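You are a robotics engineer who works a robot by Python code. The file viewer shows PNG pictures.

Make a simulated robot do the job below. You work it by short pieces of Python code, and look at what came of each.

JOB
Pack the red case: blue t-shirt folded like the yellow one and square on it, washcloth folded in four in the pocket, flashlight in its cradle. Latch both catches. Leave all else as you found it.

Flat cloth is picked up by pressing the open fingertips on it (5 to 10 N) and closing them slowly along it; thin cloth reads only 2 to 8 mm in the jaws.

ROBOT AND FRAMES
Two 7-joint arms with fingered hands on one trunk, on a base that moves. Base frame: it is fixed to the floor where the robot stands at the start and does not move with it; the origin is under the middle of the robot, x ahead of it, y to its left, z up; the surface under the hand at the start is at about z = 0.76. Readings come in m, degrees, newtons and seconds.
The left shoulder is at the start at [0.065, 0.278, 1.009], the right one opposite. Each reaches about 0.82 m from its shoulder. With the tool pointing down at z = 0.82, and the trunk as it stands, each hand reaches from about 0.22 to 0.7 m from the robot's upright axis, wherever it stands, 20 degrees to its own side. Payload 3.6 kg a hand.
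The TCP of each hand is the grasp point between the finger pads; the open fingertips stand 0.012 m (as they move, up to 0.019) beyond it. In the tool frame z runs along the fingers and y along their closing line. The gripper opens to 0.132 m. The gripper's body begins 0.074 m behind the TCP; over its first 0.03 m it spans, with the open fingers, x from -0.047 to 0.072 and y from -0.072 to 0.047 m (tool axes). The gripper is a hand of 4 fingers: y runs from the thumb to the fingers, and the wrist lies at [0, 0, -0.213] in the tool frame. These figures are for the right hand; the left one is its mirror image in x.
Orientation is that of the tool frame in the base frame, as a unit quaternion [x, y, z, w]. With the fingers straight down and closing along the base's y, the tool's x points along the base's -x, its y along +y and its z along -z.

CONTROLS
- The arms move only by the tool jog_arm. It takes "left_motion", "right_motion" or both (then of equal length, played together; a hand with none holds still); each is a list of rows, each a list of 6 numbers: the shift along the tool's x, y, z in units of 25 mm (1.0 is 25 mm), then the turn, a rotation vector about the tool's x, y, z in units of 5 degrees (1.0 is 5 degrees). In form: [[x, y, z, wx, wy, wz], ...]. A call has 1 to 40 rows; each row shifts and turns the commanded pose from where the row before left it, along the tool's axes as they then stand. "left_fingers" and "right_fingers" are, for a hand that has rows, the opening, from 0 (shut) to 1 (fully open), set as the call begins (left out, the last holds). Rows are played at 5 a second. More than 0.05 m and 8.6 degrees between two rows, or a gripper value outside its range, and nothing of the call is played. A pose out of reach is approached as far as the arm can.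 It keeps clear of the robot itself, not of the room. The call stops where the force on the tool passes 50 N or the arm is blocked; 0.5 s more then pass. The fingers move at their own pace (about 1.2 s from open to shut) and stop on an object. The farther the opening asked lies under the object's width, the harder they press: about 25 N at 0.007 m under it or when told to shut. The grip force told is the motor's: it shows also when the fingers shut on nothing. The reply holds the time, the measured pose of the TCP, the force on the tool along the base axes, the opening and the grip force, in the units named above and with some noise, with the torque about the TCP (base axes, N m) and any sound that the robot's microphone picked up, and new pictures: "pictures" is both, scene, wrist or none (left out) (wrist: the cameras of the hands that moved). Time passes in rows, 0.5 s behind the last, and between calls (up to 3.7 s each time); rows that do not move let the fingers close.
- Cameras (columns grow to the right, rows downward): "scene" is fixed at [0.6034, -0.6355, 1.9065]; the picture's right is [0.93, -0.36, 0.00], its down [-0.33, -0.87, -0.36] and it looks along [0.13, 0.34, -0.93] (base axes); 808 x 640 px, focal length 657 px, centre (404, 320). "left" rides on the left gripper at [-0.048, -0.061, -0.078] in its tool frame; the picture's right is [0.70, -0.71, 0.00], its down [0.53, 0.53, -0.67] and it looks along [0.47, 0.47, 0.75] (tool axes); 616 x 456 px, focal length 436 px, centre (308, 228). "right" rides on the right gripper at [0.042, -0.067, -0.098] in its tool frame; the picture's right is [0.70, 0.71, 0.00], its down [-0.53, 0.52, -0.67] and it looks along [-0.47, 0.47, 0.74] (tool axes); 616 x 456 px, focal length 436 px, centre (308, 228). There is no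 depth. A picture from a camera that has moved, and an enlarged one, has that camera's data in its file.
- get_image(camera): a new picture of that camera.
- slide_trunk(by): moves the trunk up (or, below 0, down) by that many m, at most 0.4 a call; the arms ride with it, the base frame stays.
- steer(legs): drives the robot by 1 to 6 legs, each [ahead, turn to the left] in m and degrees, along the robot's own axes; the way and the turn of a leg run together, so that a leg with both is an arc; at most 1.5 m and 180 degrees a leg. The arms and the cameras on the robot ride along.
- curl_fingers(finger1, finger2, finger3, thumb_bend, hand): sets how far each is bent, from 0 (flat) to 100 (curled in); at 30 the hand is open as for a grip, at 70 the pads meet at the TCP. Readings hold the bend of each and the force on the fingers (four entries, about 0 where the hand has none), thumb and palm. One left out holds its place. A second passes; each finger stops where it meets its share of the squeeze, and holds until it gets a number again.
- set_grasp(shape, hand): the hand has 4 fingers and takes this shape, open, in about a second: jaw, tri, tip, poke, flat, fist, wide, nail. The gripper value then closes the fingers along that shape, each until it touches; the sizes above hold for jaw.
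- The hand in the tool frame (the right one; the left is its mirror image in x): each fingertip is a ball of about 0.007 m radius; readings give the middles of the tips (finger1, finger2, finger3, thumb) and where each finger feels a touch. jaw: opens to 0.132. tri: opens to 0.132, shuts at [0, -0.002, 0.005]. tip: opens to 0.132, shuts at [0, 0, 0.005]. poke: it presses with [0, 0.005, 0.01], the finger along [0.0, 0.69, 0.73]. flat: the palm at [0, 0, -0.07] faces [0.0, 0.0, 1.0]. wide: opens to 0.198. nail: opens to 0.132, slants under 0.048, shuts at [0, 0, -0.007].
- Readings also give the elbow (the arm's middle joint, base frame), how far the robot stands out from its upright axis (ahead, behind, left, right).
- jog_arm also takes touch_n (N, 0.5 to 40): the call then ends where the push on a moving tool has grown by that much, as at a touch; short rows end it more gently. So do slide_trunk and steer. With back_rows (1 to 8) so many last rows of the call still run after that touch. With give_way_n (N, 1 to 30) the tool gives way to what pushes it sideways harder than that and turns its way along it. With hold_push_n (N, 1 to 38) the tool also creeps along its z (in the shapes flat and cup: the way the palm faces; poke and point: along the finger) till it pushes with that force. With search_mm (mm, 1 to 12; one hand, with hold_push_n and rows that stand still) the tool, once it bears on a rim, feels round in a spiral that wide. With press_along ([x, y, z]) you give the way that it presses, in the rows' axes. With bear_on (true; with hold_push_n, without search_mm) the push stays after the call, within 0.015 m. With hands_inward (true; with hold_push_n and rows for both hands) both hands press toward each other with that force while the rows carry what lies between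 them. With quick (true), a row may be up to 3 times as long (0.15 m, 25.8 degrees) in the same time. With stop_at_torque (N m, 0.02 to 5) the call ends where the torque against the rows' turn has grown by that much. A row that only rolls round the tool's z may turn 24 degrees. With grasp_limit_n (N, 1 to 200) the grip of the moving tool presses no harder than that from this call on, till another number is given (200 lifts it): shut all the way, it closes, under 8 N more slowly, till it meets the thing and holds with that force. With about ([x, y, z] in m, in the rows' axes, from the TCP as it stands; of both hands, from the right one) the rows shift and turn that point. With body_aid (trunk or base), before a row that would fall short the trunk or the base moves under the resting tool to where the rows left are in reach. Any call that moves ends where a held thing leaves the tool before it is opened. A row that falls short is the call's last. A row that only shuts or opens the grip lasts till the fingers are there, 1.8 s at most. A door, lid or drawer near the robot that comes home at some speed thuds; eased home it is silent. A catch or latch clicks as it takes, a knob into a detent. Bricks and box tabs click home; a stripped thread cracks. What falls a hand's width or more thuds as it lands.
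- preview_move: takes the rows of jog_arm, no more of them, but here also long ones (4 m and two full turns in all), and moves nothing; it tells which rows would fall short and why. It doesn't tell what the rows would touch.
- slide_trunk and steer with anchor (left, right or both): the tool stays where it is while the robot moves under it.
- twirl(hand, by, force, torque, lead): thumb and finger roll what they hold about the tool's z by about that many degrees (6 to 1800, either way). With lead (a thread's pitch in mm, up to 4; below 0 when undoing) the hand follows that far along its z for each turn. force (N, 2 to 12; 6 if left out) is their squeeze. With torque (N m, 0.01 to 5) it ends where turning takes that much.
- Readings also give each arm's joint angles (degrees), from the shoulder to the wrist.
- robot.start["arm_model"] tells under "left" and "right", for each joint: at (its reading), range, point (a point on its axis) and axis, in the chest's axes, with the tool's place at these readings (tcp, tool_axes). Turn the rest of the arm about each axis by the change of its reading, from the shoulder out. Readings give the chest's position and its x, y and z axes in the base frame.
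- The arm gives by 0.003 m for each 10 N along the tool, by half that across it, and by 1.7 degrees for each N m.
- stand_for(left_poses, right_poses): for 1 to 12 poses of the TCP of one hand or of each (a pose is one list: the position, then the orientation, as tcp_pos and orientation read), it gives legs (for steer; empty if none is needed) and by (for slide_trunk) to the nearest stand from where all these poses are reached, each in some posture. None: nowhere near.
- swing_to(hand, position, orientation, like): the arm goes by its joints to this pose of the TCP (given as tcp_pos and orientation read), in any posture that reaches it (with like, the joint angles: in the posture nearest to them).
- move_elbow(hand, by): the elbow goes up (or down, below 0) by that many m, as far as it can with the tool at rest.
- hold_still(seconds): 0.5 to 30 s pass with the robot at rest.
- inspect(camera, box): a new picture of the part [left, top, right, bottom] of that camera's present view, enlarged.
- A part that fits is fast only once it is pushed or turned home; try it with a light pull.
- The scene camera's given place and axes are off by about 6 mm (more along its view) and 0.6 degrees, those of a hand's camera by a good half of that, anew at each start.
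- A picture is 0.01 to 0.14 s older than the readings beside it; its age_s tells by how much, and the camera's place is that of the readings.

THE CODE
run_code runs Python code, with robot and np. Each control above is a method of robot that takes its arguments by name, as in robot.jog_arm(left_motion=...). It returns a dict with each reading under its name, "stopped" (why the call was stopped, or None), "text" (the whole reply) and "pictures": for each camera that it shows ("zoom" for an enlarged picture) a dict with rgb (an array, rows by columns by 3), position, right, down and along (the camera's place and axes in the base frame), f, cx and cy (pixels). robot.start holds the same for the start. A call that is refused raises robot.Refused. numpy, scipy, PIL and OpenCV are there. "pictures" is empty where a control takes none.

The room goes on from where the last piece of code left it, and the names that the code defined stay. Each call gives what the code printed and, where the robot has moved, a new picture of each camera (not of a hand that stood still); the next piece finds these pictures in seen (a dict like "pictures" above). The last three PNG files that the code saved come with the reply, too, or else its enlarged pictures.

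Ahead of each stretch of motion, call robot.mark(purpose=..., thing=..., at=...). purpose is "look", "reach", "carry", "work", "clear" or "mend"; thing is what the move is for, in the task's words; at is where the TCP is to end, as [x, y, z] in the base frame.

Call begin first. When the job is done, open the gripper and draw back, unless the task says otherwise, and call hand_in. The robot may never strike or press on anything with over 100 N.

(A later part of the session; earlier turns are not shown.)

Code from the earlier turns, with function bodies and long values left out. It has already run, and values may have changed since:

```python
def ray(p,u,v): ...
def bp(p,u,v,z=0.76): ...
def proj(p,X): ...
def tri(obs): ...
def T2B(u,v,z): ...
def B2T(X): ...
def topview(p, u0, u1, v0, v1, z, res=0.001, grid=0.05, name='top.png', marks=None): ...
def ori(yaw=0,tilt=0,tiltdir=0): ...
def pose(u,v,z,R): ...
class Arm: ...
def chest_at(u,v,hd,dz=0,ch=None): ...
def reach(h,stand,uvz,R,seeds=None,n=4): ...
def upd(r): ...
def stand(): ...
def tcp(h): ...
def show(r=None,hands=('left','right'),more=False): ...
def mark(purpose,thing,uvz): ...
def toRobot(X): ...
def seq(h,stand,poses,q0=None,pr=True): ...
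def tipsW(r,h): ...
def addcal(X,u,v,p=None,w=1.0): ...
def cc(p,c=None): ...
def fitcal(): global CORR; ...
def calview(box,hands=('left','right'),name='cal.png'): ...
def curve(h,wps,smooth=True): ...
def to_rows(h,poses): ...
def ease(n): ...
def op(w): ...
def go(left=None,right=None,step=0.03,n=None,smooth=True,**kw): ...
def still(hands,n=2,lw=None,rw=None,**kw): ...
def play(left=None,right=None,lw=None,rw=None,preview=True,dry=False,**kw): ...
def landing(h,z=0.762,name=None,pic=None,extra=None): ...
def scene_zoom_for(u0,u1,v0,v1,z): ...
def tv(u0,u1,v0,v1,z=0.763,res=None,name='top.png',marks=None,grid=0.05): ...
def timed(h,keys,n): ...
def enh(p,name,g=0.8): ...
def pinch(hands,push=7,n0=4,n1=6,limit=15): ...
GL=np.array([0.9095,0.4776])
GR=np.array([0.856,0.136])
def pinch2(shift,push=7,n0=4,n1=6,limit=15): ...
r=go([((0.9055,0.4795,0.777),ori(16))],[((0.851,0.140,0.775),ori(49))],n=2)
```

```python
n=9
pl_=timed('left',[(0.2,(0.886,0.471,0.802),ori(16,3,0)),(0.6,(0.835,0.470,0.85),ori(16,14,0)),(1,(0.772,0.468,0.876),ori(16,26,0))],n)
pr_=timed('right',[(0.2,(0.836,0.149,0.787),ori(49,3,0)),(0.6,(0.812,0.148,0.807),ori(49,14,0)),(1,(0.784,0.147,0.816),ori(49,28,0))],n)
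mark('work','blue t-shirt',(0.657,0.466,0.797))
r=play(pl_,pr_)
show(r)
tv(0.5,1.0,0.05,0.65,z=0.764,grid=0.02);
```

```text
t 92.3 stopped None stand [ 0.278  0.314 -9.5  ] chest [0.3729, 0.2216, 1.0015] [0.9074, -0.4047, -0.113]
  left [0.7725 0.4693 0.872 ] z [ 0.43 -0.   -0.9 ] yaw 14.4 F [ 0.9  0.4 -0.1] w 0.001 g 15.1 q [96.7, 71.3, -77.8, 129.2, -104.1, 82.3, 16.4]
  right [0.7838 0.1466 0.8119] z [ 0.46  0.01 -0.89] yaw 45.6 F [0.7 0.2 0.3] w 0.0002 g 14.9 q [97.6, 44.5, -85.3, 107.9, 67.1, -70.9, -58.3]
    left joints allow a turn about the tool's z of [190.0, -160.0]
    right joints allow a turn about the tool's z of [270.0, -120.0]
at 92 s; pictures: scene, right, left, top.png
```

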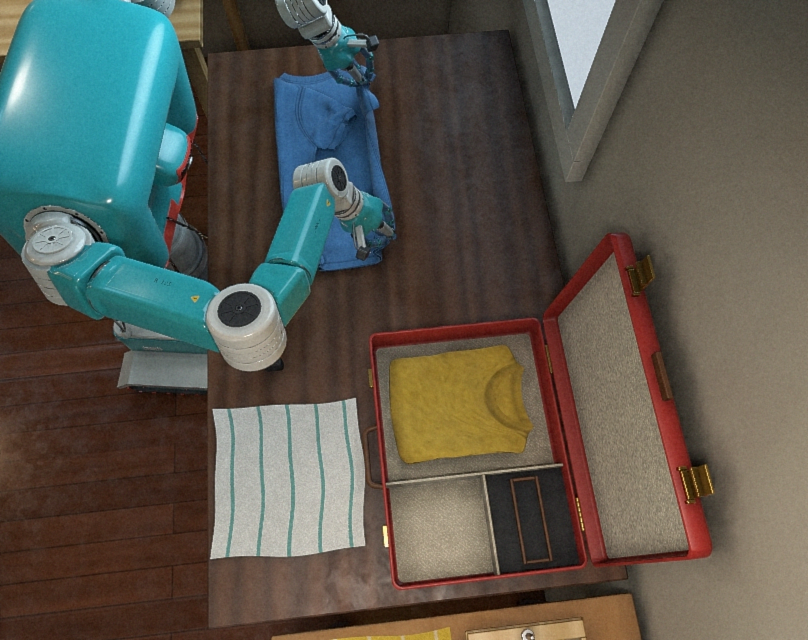

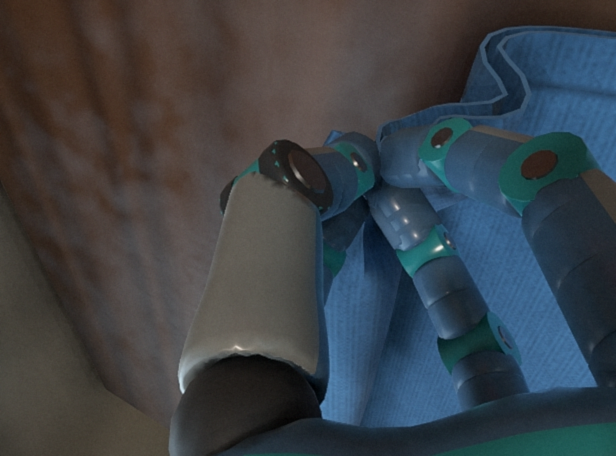

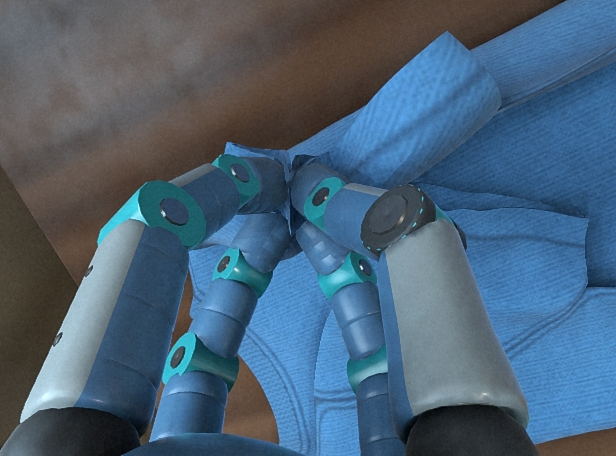

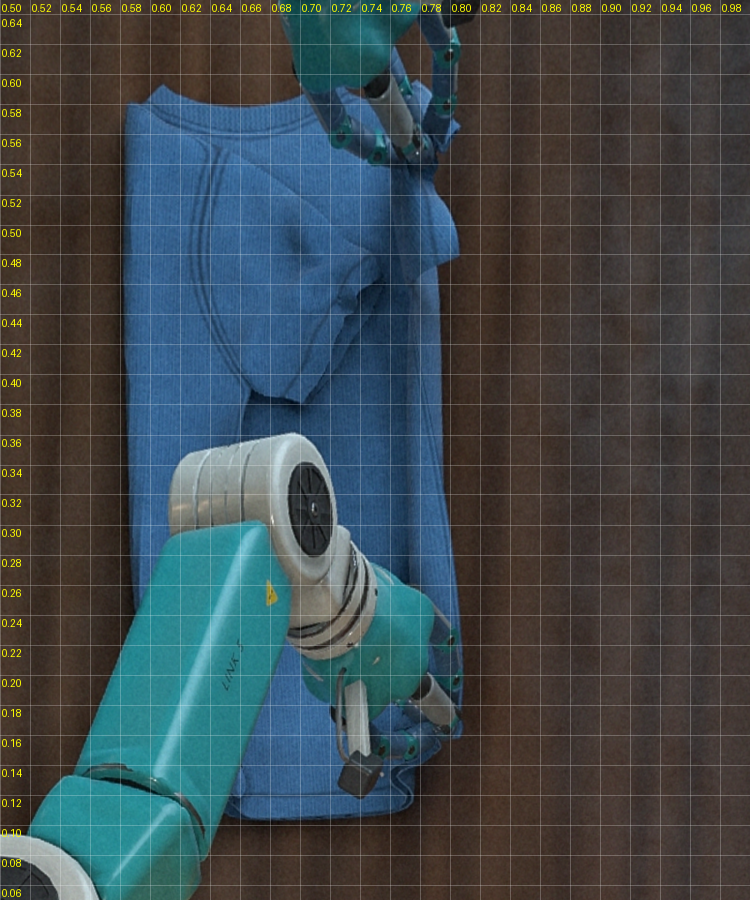

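```python
n=10
pl_=timed('left',[(0.5,(0.722,0.467,0.845),ori(16,24,15)),(1,(0.667,0.466,0.803),ori(16,20,30))],n)
pr_=timed('right',[(0.5,(0.766,0.145,0.808),ori(49,42,0)),(1,(0.746,0.143,0.796),ori(49,54,0))],n)
pv=play(pl_,pr_,dry=True)
if 'every row is in reach' in pv['text']:
    r=play(pl_,pr_)
    show(r)
    tv(0.5,1.0,0.05,0.65,z=0.768,grid=0.02);
```

```text
10 rows: every row is in reach

t 95.1 stopped None stand [ 0.278  0.314 -9.5  ] chest [0.3736, 0.2215, 0.9993] [0.9072, -0.4046, -0.1149]
  left [0.6679 0.4654 0.8017] z [ 0.3   0.17 -0.94] yaw 16.4 F [ 1.  -0.2  0.1] w 0.001 g 14.9 q [95.5, 59.6, -84.6, 140.6, -102.4, 92.1, 36.8]
  right [0.7461 0.1433 0.7951] z [ 0.81 -0.   -0.59] yaw 33.9 F [0.3 0.4 0.4] w 0.0002 g 15.0 q [90.9, 44.7, -94.2, 129.5, 23.4, -83.7, -30.5]
    left joints allow a turn about the tool's z of [210.0, -140.0]
    right joints allow a turn about the tool's z of [260.0, -190.0]
at 95 s; pictures: scene, right, left, top.png
```

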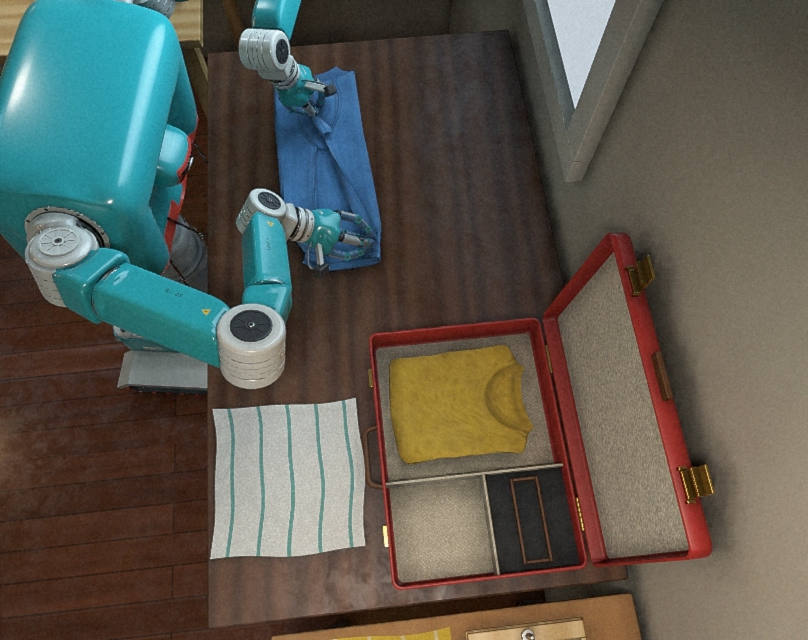

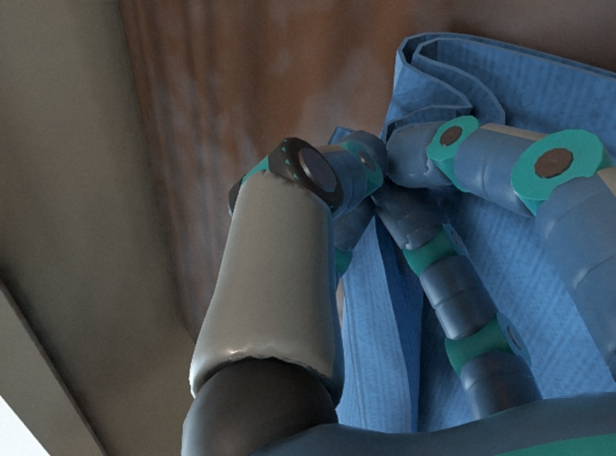

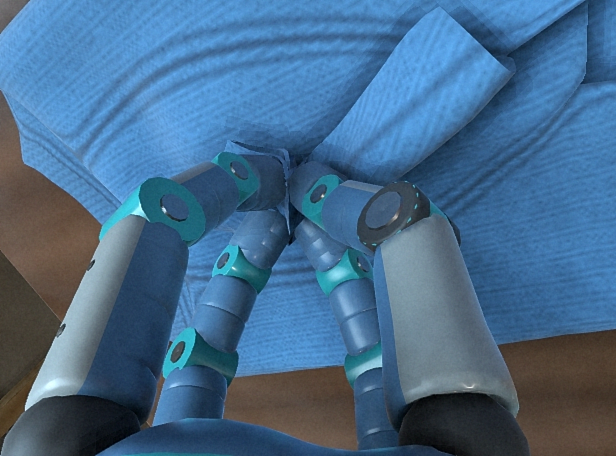

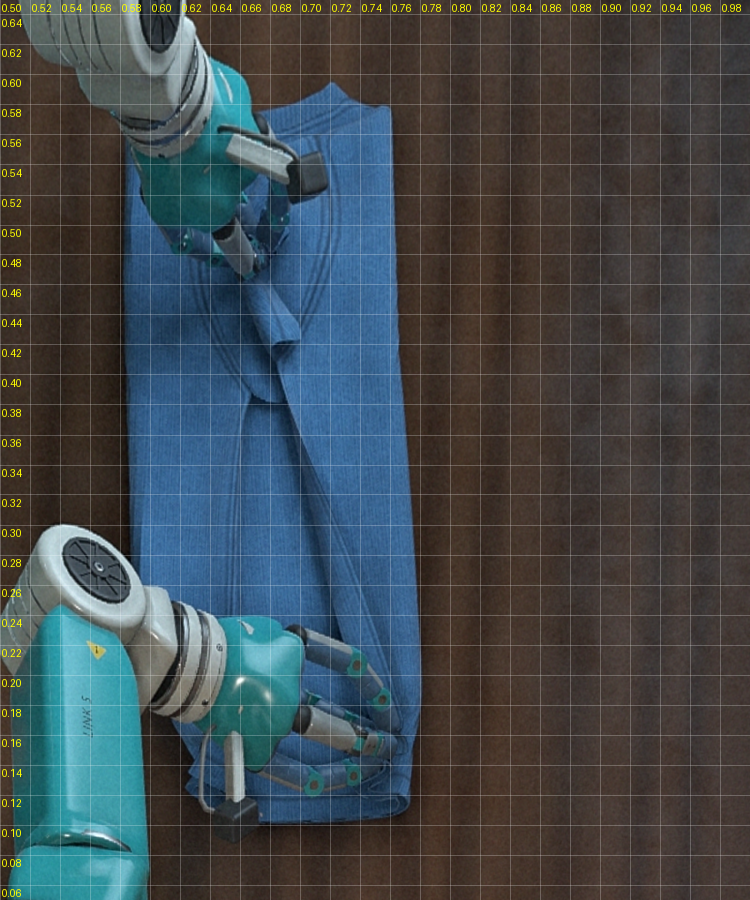

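```python
mark('work','blue t-shirt',(0.716,0.141,0.793))
r=go([((0.675,0.466,0.800),ori(16,20,30))],[((0.716,0.141,0.794),ori(49,54,0))],step=0.012)
show(r)
tv(0.5,1.0,0.05,0.65,z=0.768,grid=0.02);
```

```text
t 96.3 stopped None stand [ 0.278  0.314 -9.5  ] chest [0.3735, 0.2216, 0.9993] [0.9072, -0.4047, -0.1148]
  left [0.675  0.4669 0.7997] z [ 0.3   0.17 -0.94] yaw 17.0 F [ 0.8 -0.1  0.1] w 0.001 g 14.4 q [95.0, 60.0, -84.8, 139.6, -103.3, 91.8, 36.0]
  right [0.7167 0.1403 0.7938] z [ 0.81 -0.   -0.59] yaw 33.9 F [0.3 0.3 0.6] w 0.0002 g 15.0 q [89.9, 45.0, -94.9, 135.2, 21.9, -88.7, -28.2]
    left joints allow a turn about the tool's z of [210.0, -140.0]
    right joints allow a turn about the tool's z of [260.0, -180.0]
at 96 s; pictures: scene, right, left, top.png
```

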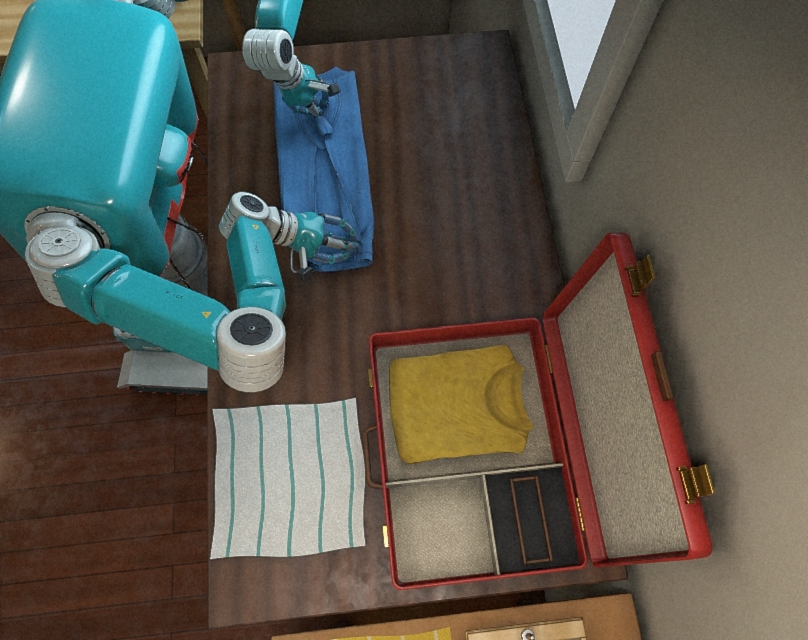

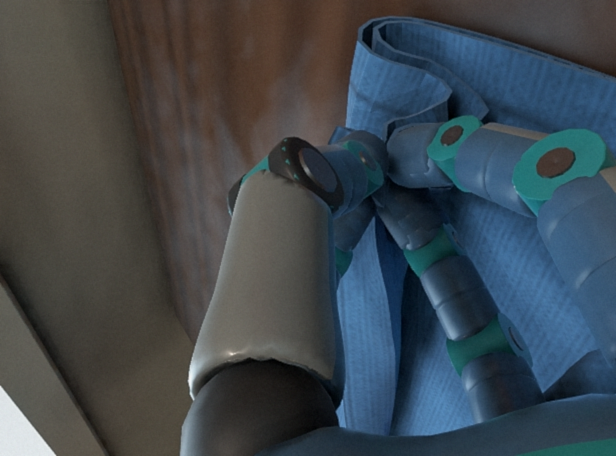

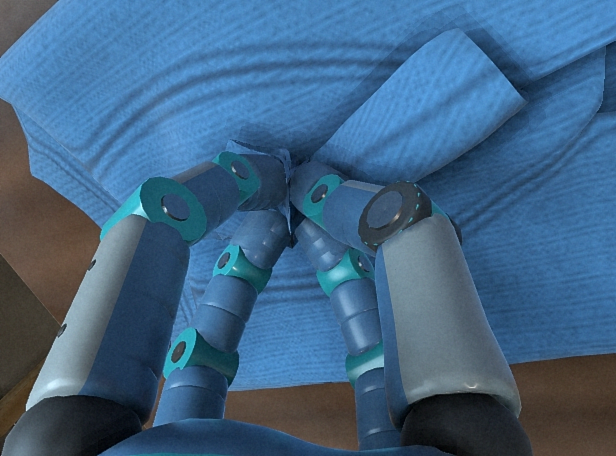

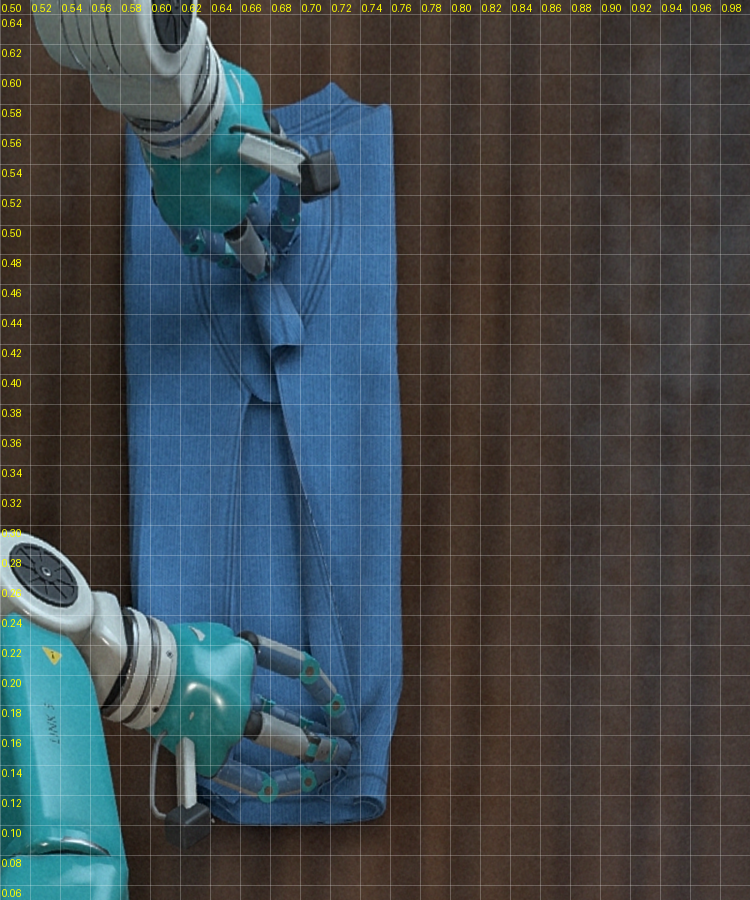

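```python
mark('mend','blue t-shirt',(0.752,0.141,0.79))
r=go([((0.680,0.466,0.797),ori(16,20,30))],[((0.752,0.141,0.792),ori(49,56,0))],step=0.012)
show(r)
tv(0.5,1.0,0.05,0.65,z=0.768,grid=0.02);
```

```text
t 97.4 stopped None stand [ 0.278  0.314 -9.5  ] chest [0.3735, 0.2216, 0.9993] [0.9072, -0.4047, -0.1148]
  left [0.679  0.4652 0.7973] z [ 0.29  0.17 -0.94] yaw 17.0 F [ 0.8 -0.1  0. ] w 0.001 g 14.9 q [94.7, 59.8, -84.9, 138.3, -103.2, 91.4, 34.8]
  right [0.7514 0.1418 0.7921] z [ 0.83 -0.   -0.56] yaw 33.1 F [0.1 0.7 1. ] w 0.0002 g 15.4 q [89.9, 44.4, -94.7, 128.6, 20.7, -83.8, -30.6]
    left joints allow a turn about the tool's z of [210.0, -140.0]
    right joints allow a turn about the tool's z of [260.0, -180.0]
at 97 s; pictures: scene, right, left, top.png
```

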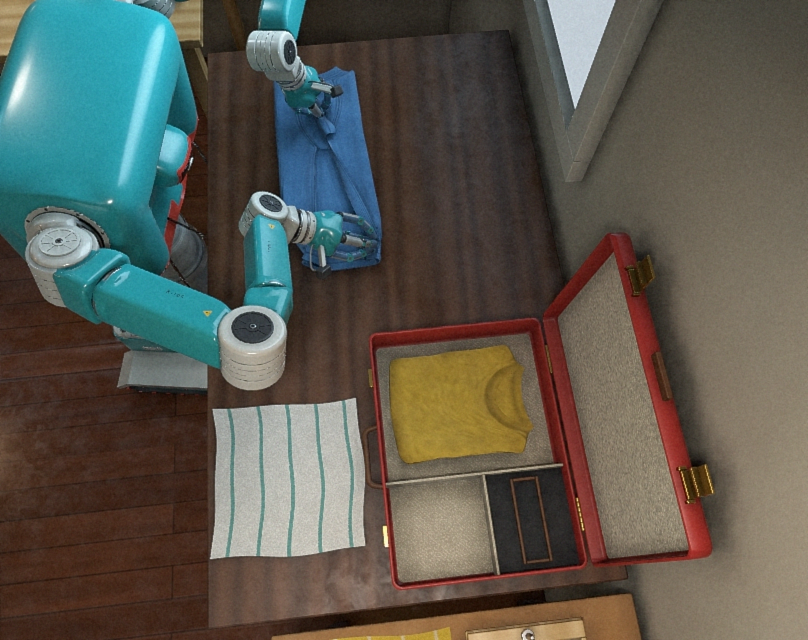

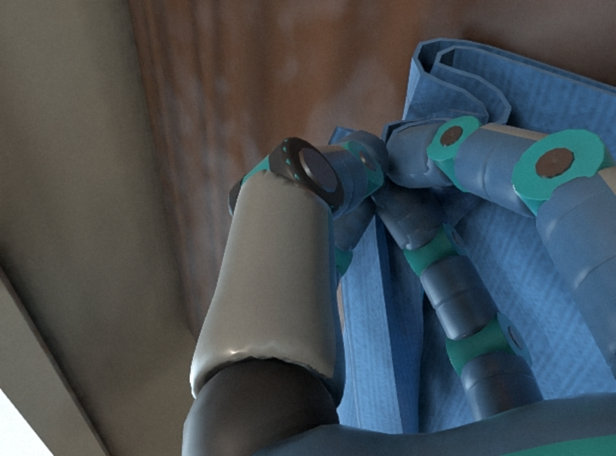

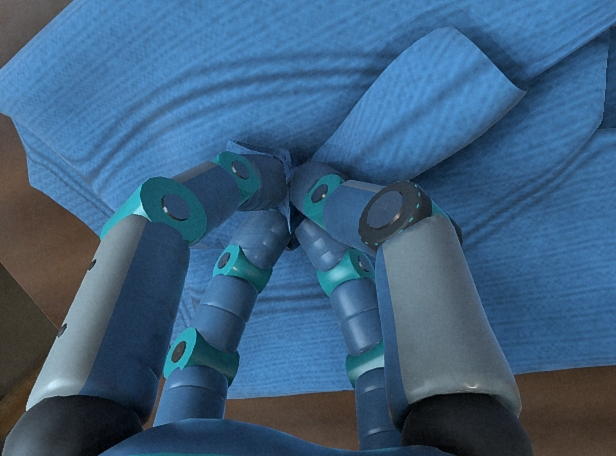

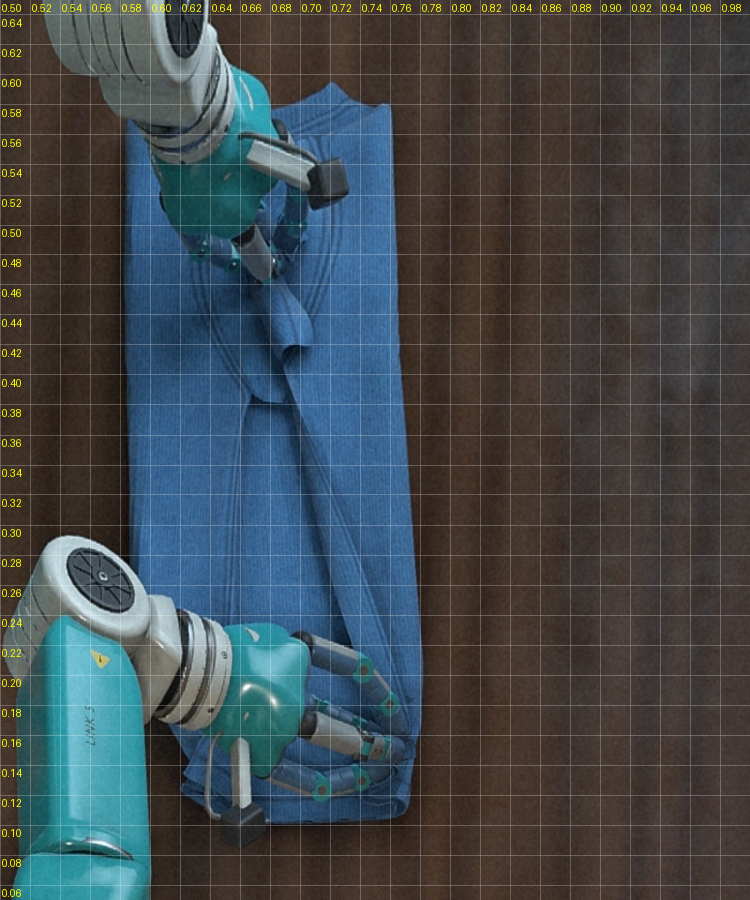

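```python
mark('clear','blue t-shirt',(0.66,0.10,0.87))
n=13
pl_=timed('left',[(0.08,(0.677,0.466,0.801),ori(16,19,30)),(0.45,(0.625,0.468,0.797),ori(16,2,30)),(0.65,(0.625,0.455,0.835),ori(14,0,0)),(1,(0.69,0.37,0.88),ori(8))],n)
pr_=timed('right',[(0.08,(0.749,0.141,0.801),ori(49,54,0)),(0.45,(0.70,0.139,0.797),ori(49,24,0)),(0.65,(0.68,0.125,0.83),ori(47,10,0)),(1,(0.665,0.09,0.87),ori(45))],n)
r=play(pl_,pr_,lw=0.04,rw=0.04)
show(r)
tv(0.5,0.9,0.05,0.65,z=0.768,grid=0.02);
prD=robot.get_image(camera='right')['pictures']['right']
topview(prD,0.55,0.85,0.07,0.42,0.768,res=0.0004,name='topR.png',grid=0.02);
```

```text
t 100.5 stopped None stand [ 0.278  0.314 -9.5  ] chest [0.3734, 0.2215, 0.9996] [0.9073, -0.4047, -0.1146]
  left [0.69   0.369  0.8801] z [ 0.    0.01 -1.  ] yaw 7.8 F [ 0.4 -0.1 -0.1] w 0.041 g 0.0 q [102.1, 52.1, -74.0, 115.5, -75.7, 88.6, 12.3]
  right [0.6643 0.0897 0.8697] z [ 0.01 -0.   -1.  ] yaw 45.1 F [-0.  -0.2 -0.1] w 0.0396 g 0.1 q [102.1, 58.2, -78.5, 115.2, 103.8, -85.2, -66.5]
    left joints allow a turn about the tool's z of [180.0, -200.0]
    right joints allow a turn about the tool's z of [270.0, -100.0]
at 100 s; pictures: scene, right, left, top.png, topR.png
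```

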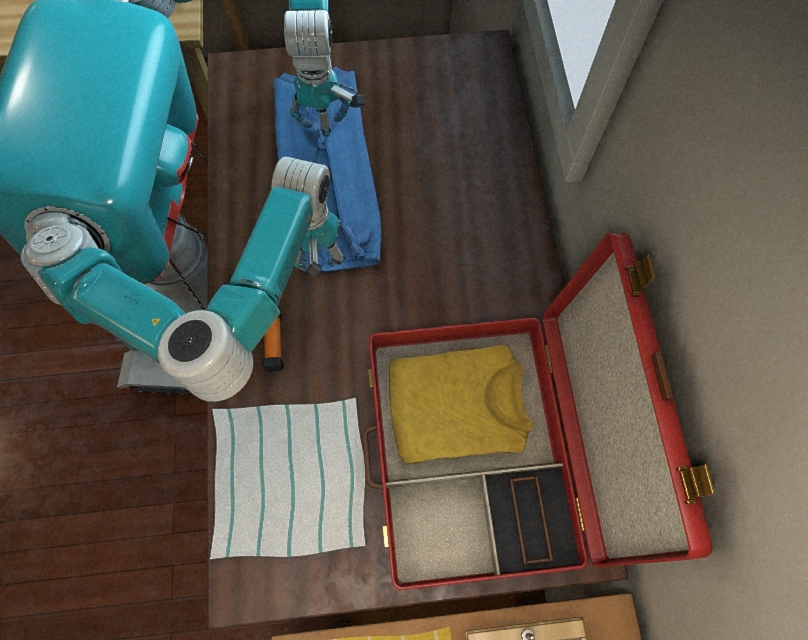

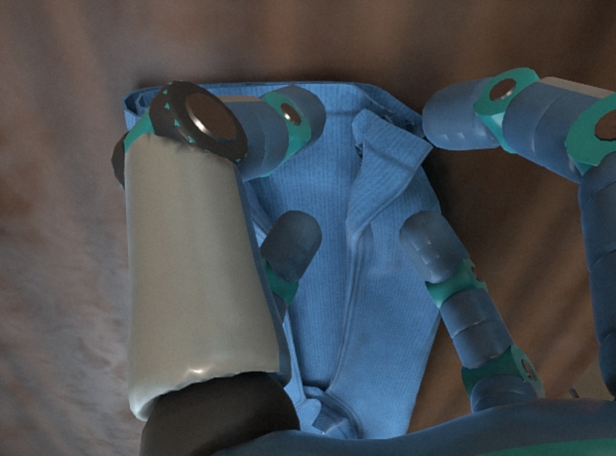

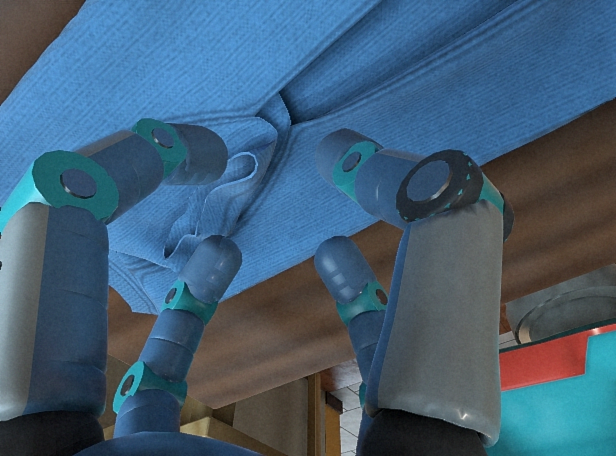

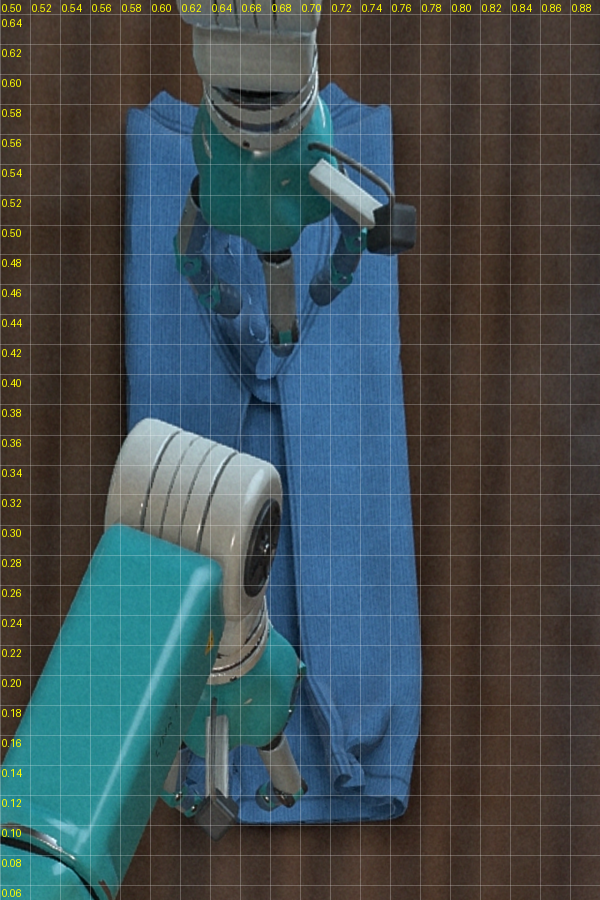

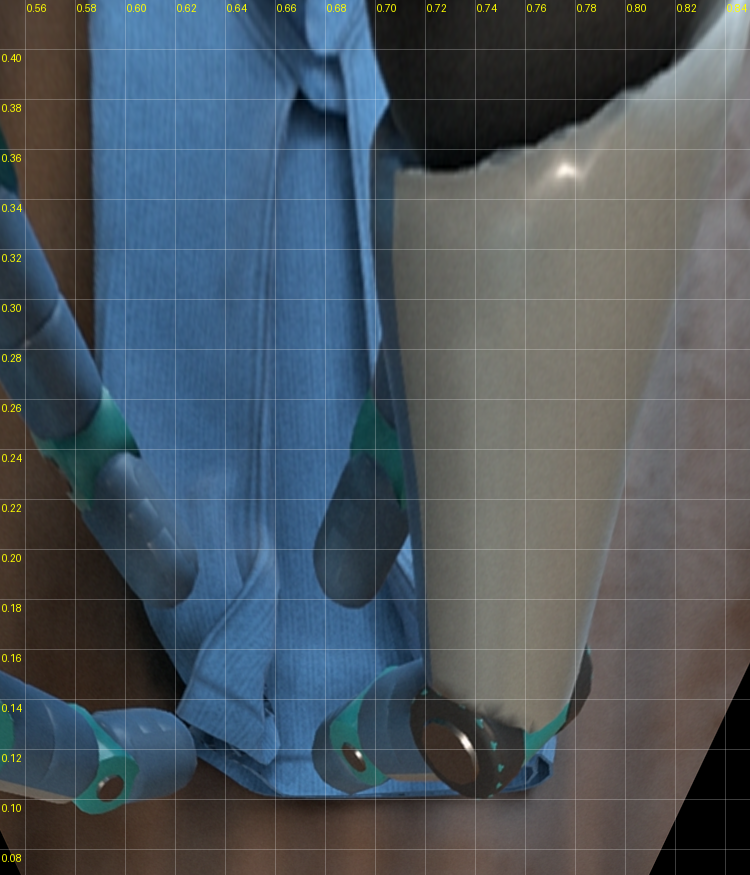

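```python
zl=robot.inspect(camera='left',box=[90,80,330,320])['pictures']['zoom']; enh(zl,'a.png')
zS=cc(robot.inspect(camera='scene',box=[285,205,395,280])['pictures']['zoom']); enh(zS,'b.png')
zS2=cc(robot.inspect(camera='scene',box=[270,60,380,170])['pictures']['zoom']); enh(zS2,'c.png')
```

```text
at 100 s; pictures: a.png, b.png, c.png
```

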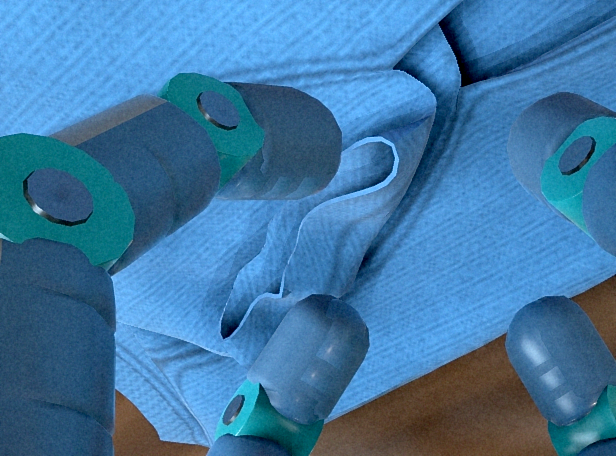

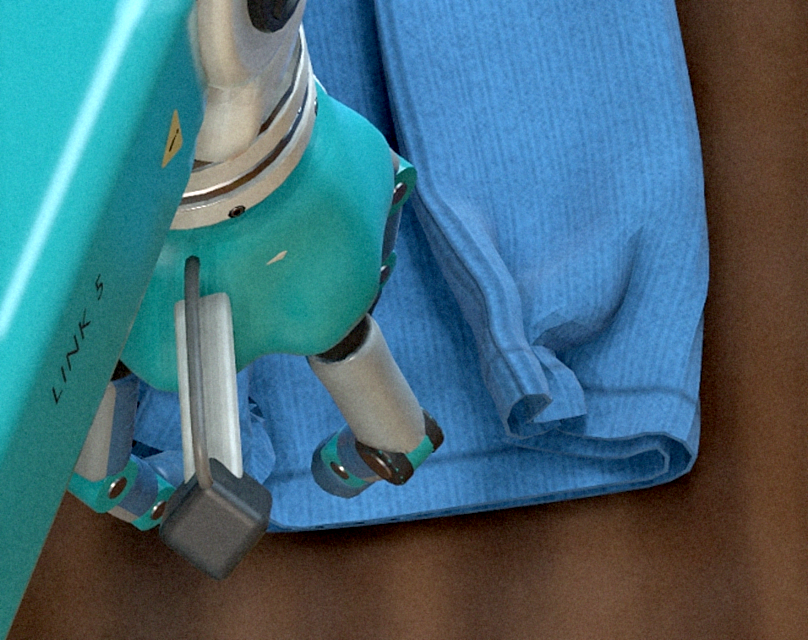

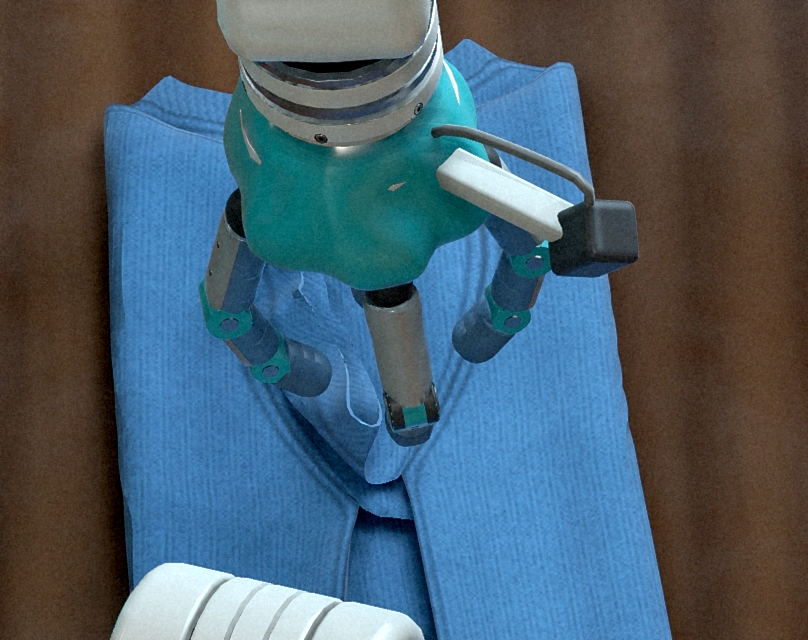

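```python
for a,b in [((392,142),(375,427)),((226,337),(297,302)),((400,72),(370,484))]:
    X,e=tri([(zl,*a),(zS2,*b)]); print(B2T(X),np.round(e,4))
prD=robot.get_image(camera='right')['pictures']['right']
for zz_ in (0.765,0.775,0.785):
    print(zz_,[B2T(bp(zS,u,v,zz_)).round(3)[:2].tolist() for u,v in [(692,468),(512,430),(583,425),(705,240),(600,497)]])
```

```text
[0.6773 0.3973 0.8002] [0.0002 0.0002]
[0.6561 0.4678 0.8004] [0.0115 0.0115]
[0.673  0.4039 0.7565] [0.0025 0.0025]
0.765 [[0.769, 0.11], [0.723, 0.126], [0.742, 0.126], [0.779, 0.177], [0.744, 0.104]]
0.775 [[0.769, 0.105], [0.723, 0.121], [0.742, 0.12], [0.779, 0.172], [0.744, 0.099]]
0.785 [[0.769, 0.1], [0.724, 0.116], [0.742, 0.115], [0.779, 0.166], [0.744, 0.094]]
at 100 s; pictures: none, as the robot has not moved
```

```python
def ori2(yaw,tu=0,tv_=0):
    """fingers lean by tu deg toward +u and tv_ deg toward +v"""
    t=np.hypot(tu,tv_); return ori(yaw,t,np.degrees(np.arctan2(tv_,tu))) if t>0 else ori(yaw)
mark('work','blue t-shirt',(0.615,0.415,0.796))
n=18
pl_=timed('left',[(0.25,(0.73,0.44,0.835),ori(38)),(0.42,(0.728,0.455,0.797),ori(60)),(0.85,(0.618,0.416,0.795),ori(62)),(1,(0.615,0.39,0.835),ori(60))],n)
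pr_=timed('right',[(1,(0.615,0.10,0.85),ori2(-45,6,0))],n)
r=play(pl_,pr_,lw=0.058,rw=0.044)
show(r)
tv(0.5,0.9,0.05,0.65,z=0.768,grid=0.02);
```

```text
t 104.6 stopped None stand [ 0.278  0.314 -9.5  ] chest [0.3734, 0.2215, 1.0001] [0.9073, -0.4047, -0.1142]
  left [0.6142 0.39   0.8343] z [ 0. -0. -1.] yaw 60.3 F [1.5 0.7 0.6] w 0.0584 g 0.0 q [99.5, 53.9, -77.4, 133.8, -81.1, 81.7, 79.8]
  right [0.6153 0.1003 0.8497] z [ 0.09 -0.   -1.  ] yaw -45.0 F [ 0.1 -0.2  0.3] w 0.0432 g 0.1 q [106.9, 61.2, -85.6, 130.7, 98.1, -75.9, 36.3]
    left joints allow a turn about the tool's z of [250.0, -90.0]
    right joints allow a turn about the tool's z of [140.0, -210.0]
at 105 s; pictures: scene, right, left, top.png
```

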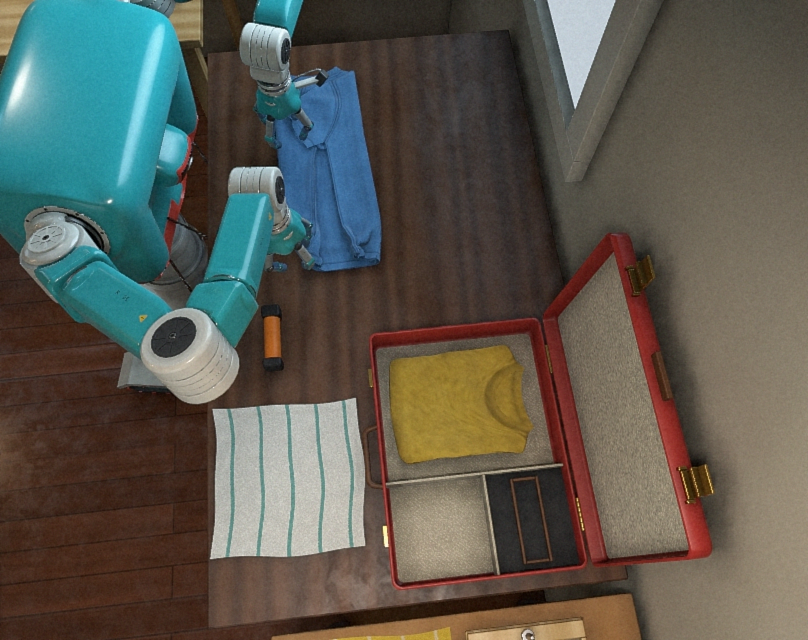

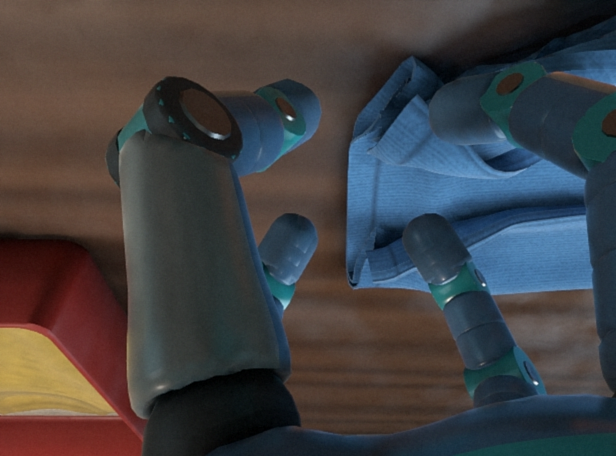

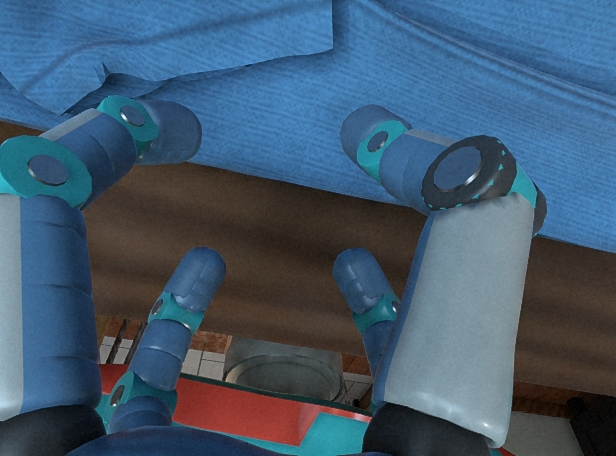

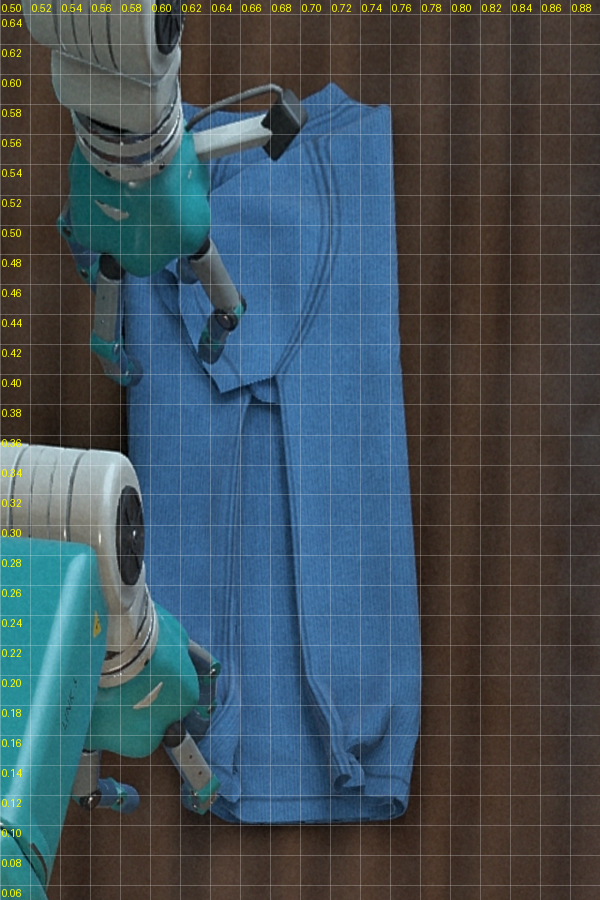

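```python
GL=np.array([0.754,0.136]); GR=np.array([0.640,0.140])
OL=ori2(45,-6,-3); OR=ori2(-45,8,0)
wl=[((0.70,0.31,0.85),ori2(54,-3,-3)),((0.758,0.19,0.835),ori2(47,-5,-4)),((*GL,0.795),OL)]
wr=[((0.632,0.13,0.82),OR),((*GR,0.795),OR)]
pv=go(wl,wr,dry=True)
if 'every row is in reach' in pv['text']:
    mark('reach','blue t-shirt',(*GL,0.778))
    r=go(wl,wr,lw=0.046,rw=0.046); show(r)
    pl=landing('left',0.766); pr=landing('right',0.766)
    tv(0.5,0.9,0.05,0.65,z=0.768,grid=0.02);
```

```text
13 rows: every row is in reach

t 107.6 stopped None stand [ 0.278  0.314 -9.5  ] chest [0.3735, 0.2214, 1.0001] [0.9073, -0.4047, -0.1143]
  left [0.7532 0.136  0.794 ] z [-0.11 -0.05 -0.99] yaw 44.8 F [1.1 0.4 0.5] w 0.0456 g 0.0 q [102.0, 3.7, -77.7, 46.4, -78.8, 85.5, 26.4]
  right [0.6403 0.1396 0.7963] z [ 0.14  0.   -0.99] yaw -44.8 F [ 0.1 -0.4  0.4] w 0.0448 g 0.0 q [102.4, 50.1, -89.3, 125.6, 86.6, -72.7, 43.1]
    left joints allow a turn about the tool's z of [190.0, -140.0]
    right joints allow a turn about the tool's z of [130.0, -210.0]
at 108 s; pictures: scene, right, left, left_land.png, right_land.png, top.png
```

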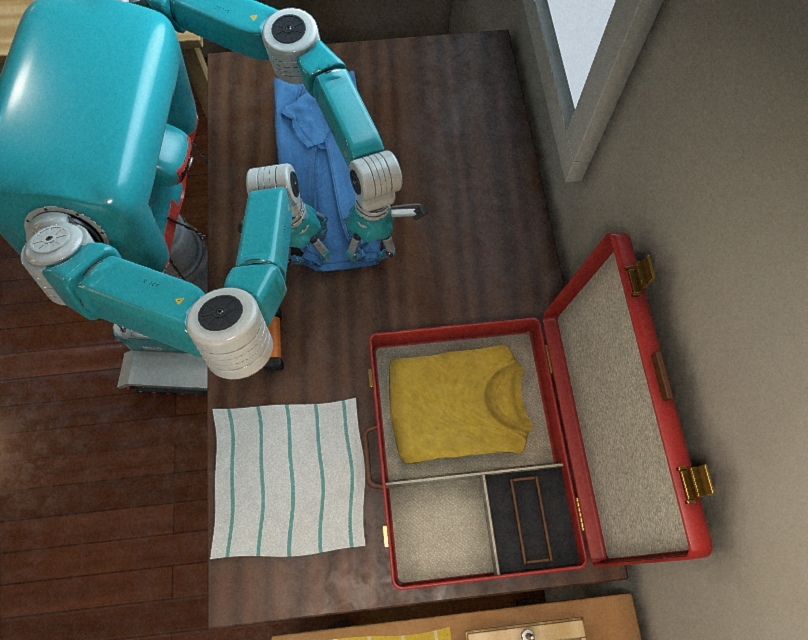

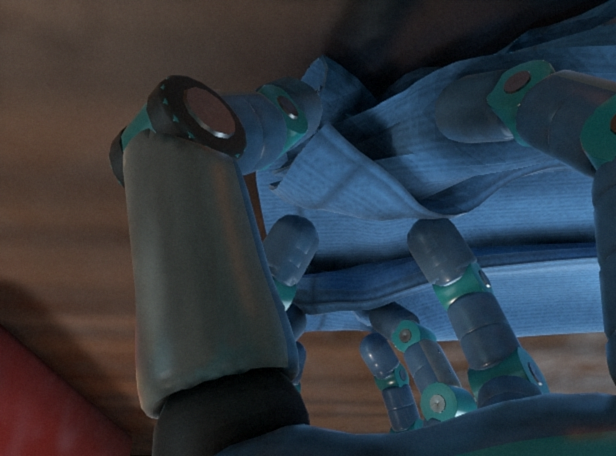

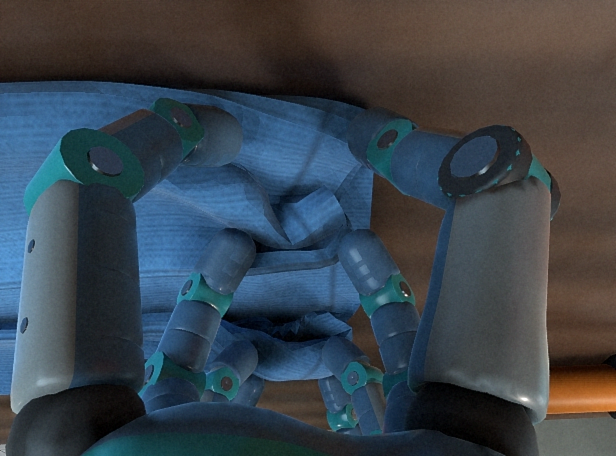

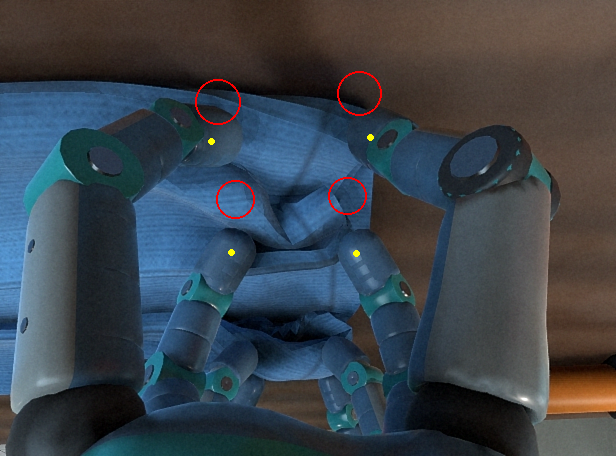

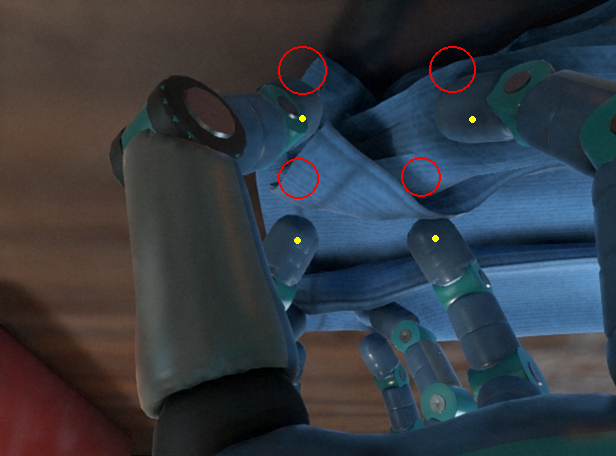

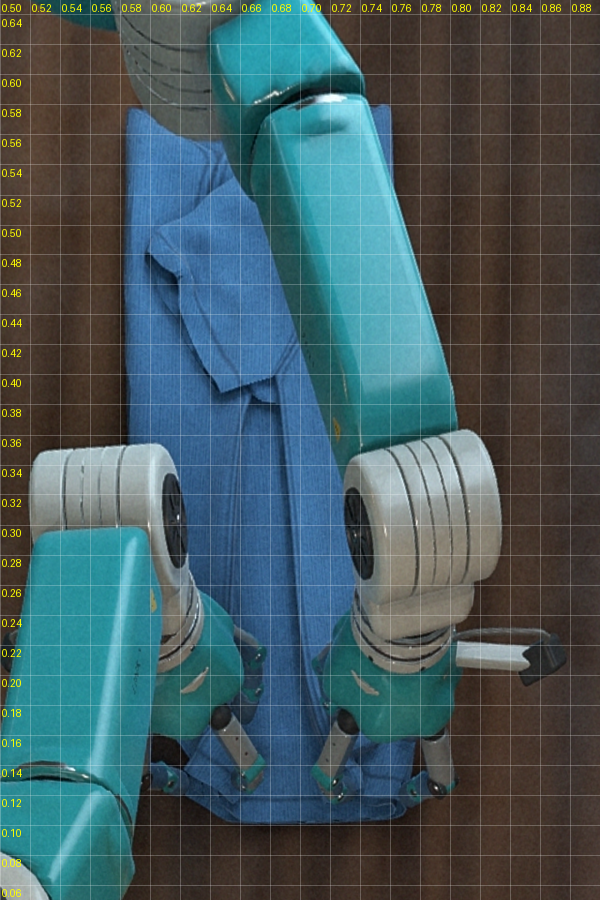

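```python
r=go([((0.752,0.136,0.780),OL)],[((0.641,0.140,0.779),OR)],n=2)
mark('work','blue t-shirt',(0.748,0.144,0.778))
pinch2({'left':(-0.004,0.008),'right':(0.004,0.008)},push=8)
```

```text
t 109.9 stopped None stand [ 0.278  0.314 -9.5  ] chest [0.3727, 0.222, 1.0] [0.9074, -0.4048, -0.1133]
  left [0.7526 0.1361 0.7788] z [-0.1  -0.04 -0.99] yaw 44.8 F [2.3 0.4 7.2] w 0.0462 g 0.1 q [100.9, 2.6, -78.8, 45.5, -79.5, 84.6, 26.1]
  right [0.6408 0.1412 0.7753] z [ 0.14  0.01 -0.99] yaw -44.8 F [-1.4  0.1  6.9] w 0.0452 g 0.0 q [100.0, 48.8, -90.7, 124.9, 83.2, -71.3, 43.8]
t 111.6 stopped None stand [ 0.278  0.314 -9.5  ] chest [0.3725, 0.222, 1.0] [0.9074, -0.4047, -0.1132]
  left [0.7479 0.1441 0.7794] z [-0.11 -0.05 -0.99] yaw 44.8 F [2.  0.9 9.8] w 0.009 g 3.4 q [100.3, 5.3, -78.8, 50.7, -79.6, 84.1, 28.5]
  right [0.6453 0.1491 0.7751] z [ 0.15  0.   -0.99] yaw -44.7 F [-0.8 -1.7  9.2] w 0.0074 g 2.0 q [100.2, 47.0, -90.5, 123.4, 83.3, -71.7, 44.1]
t 112.3 stopped None stand [ 0.278  0.314 -9.5  ] chest [0.3727, 0.222, 0.9999] [0.9074, -0.4047, -0.1134]
  left [0.7473 0.1438 0.7781] z [-0.11 -0.05 -0.99] yaw 44.8 F [1.2 0.9 6.1] w 0.0098 g 14.6 q [100.2, 5.2, -78.9, 50.7, -79.6, 84.1, 28.6]
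     bend [68.0, 67.0, 69.0, 68.0] ff [0.0, 0.0, 0.0, 0.0, 0.0, 0.0] tips [[-0.0107, 0.0, 0.0035], [0.0, 0.0123, 0.0052], [0.0099, -0.0001, 0.0031], [-0.0004, -0.0087, 0.0053]] elbow [0.663 0.422 1.015]
  right [0.6456 0.1492 0.7746] z [ 0.15  0.   -0.99] yaw -44.7 F [-1.1 -0.2  7.2] w 0.007 g 15.2 q [100.2, 46.9, -90.5, 123.4, 83.1, -71.8, 44.2]
     bend [66.0, 69.0, 70.0, 68.0] ff [0.0, 0.1, 0.0, 0.1, 0.0, 0.0] tips [[0.0144, 0.0002, 0.0038], [-0.0004, 0.0092, 0.0048], [-0.006, -0.0001, 0.0048], [-0.0002, -0.0097, 0.0053]] elbow [ 0.568 -0.124  1.073]
at 112 s; pictures: scene, right, left
```

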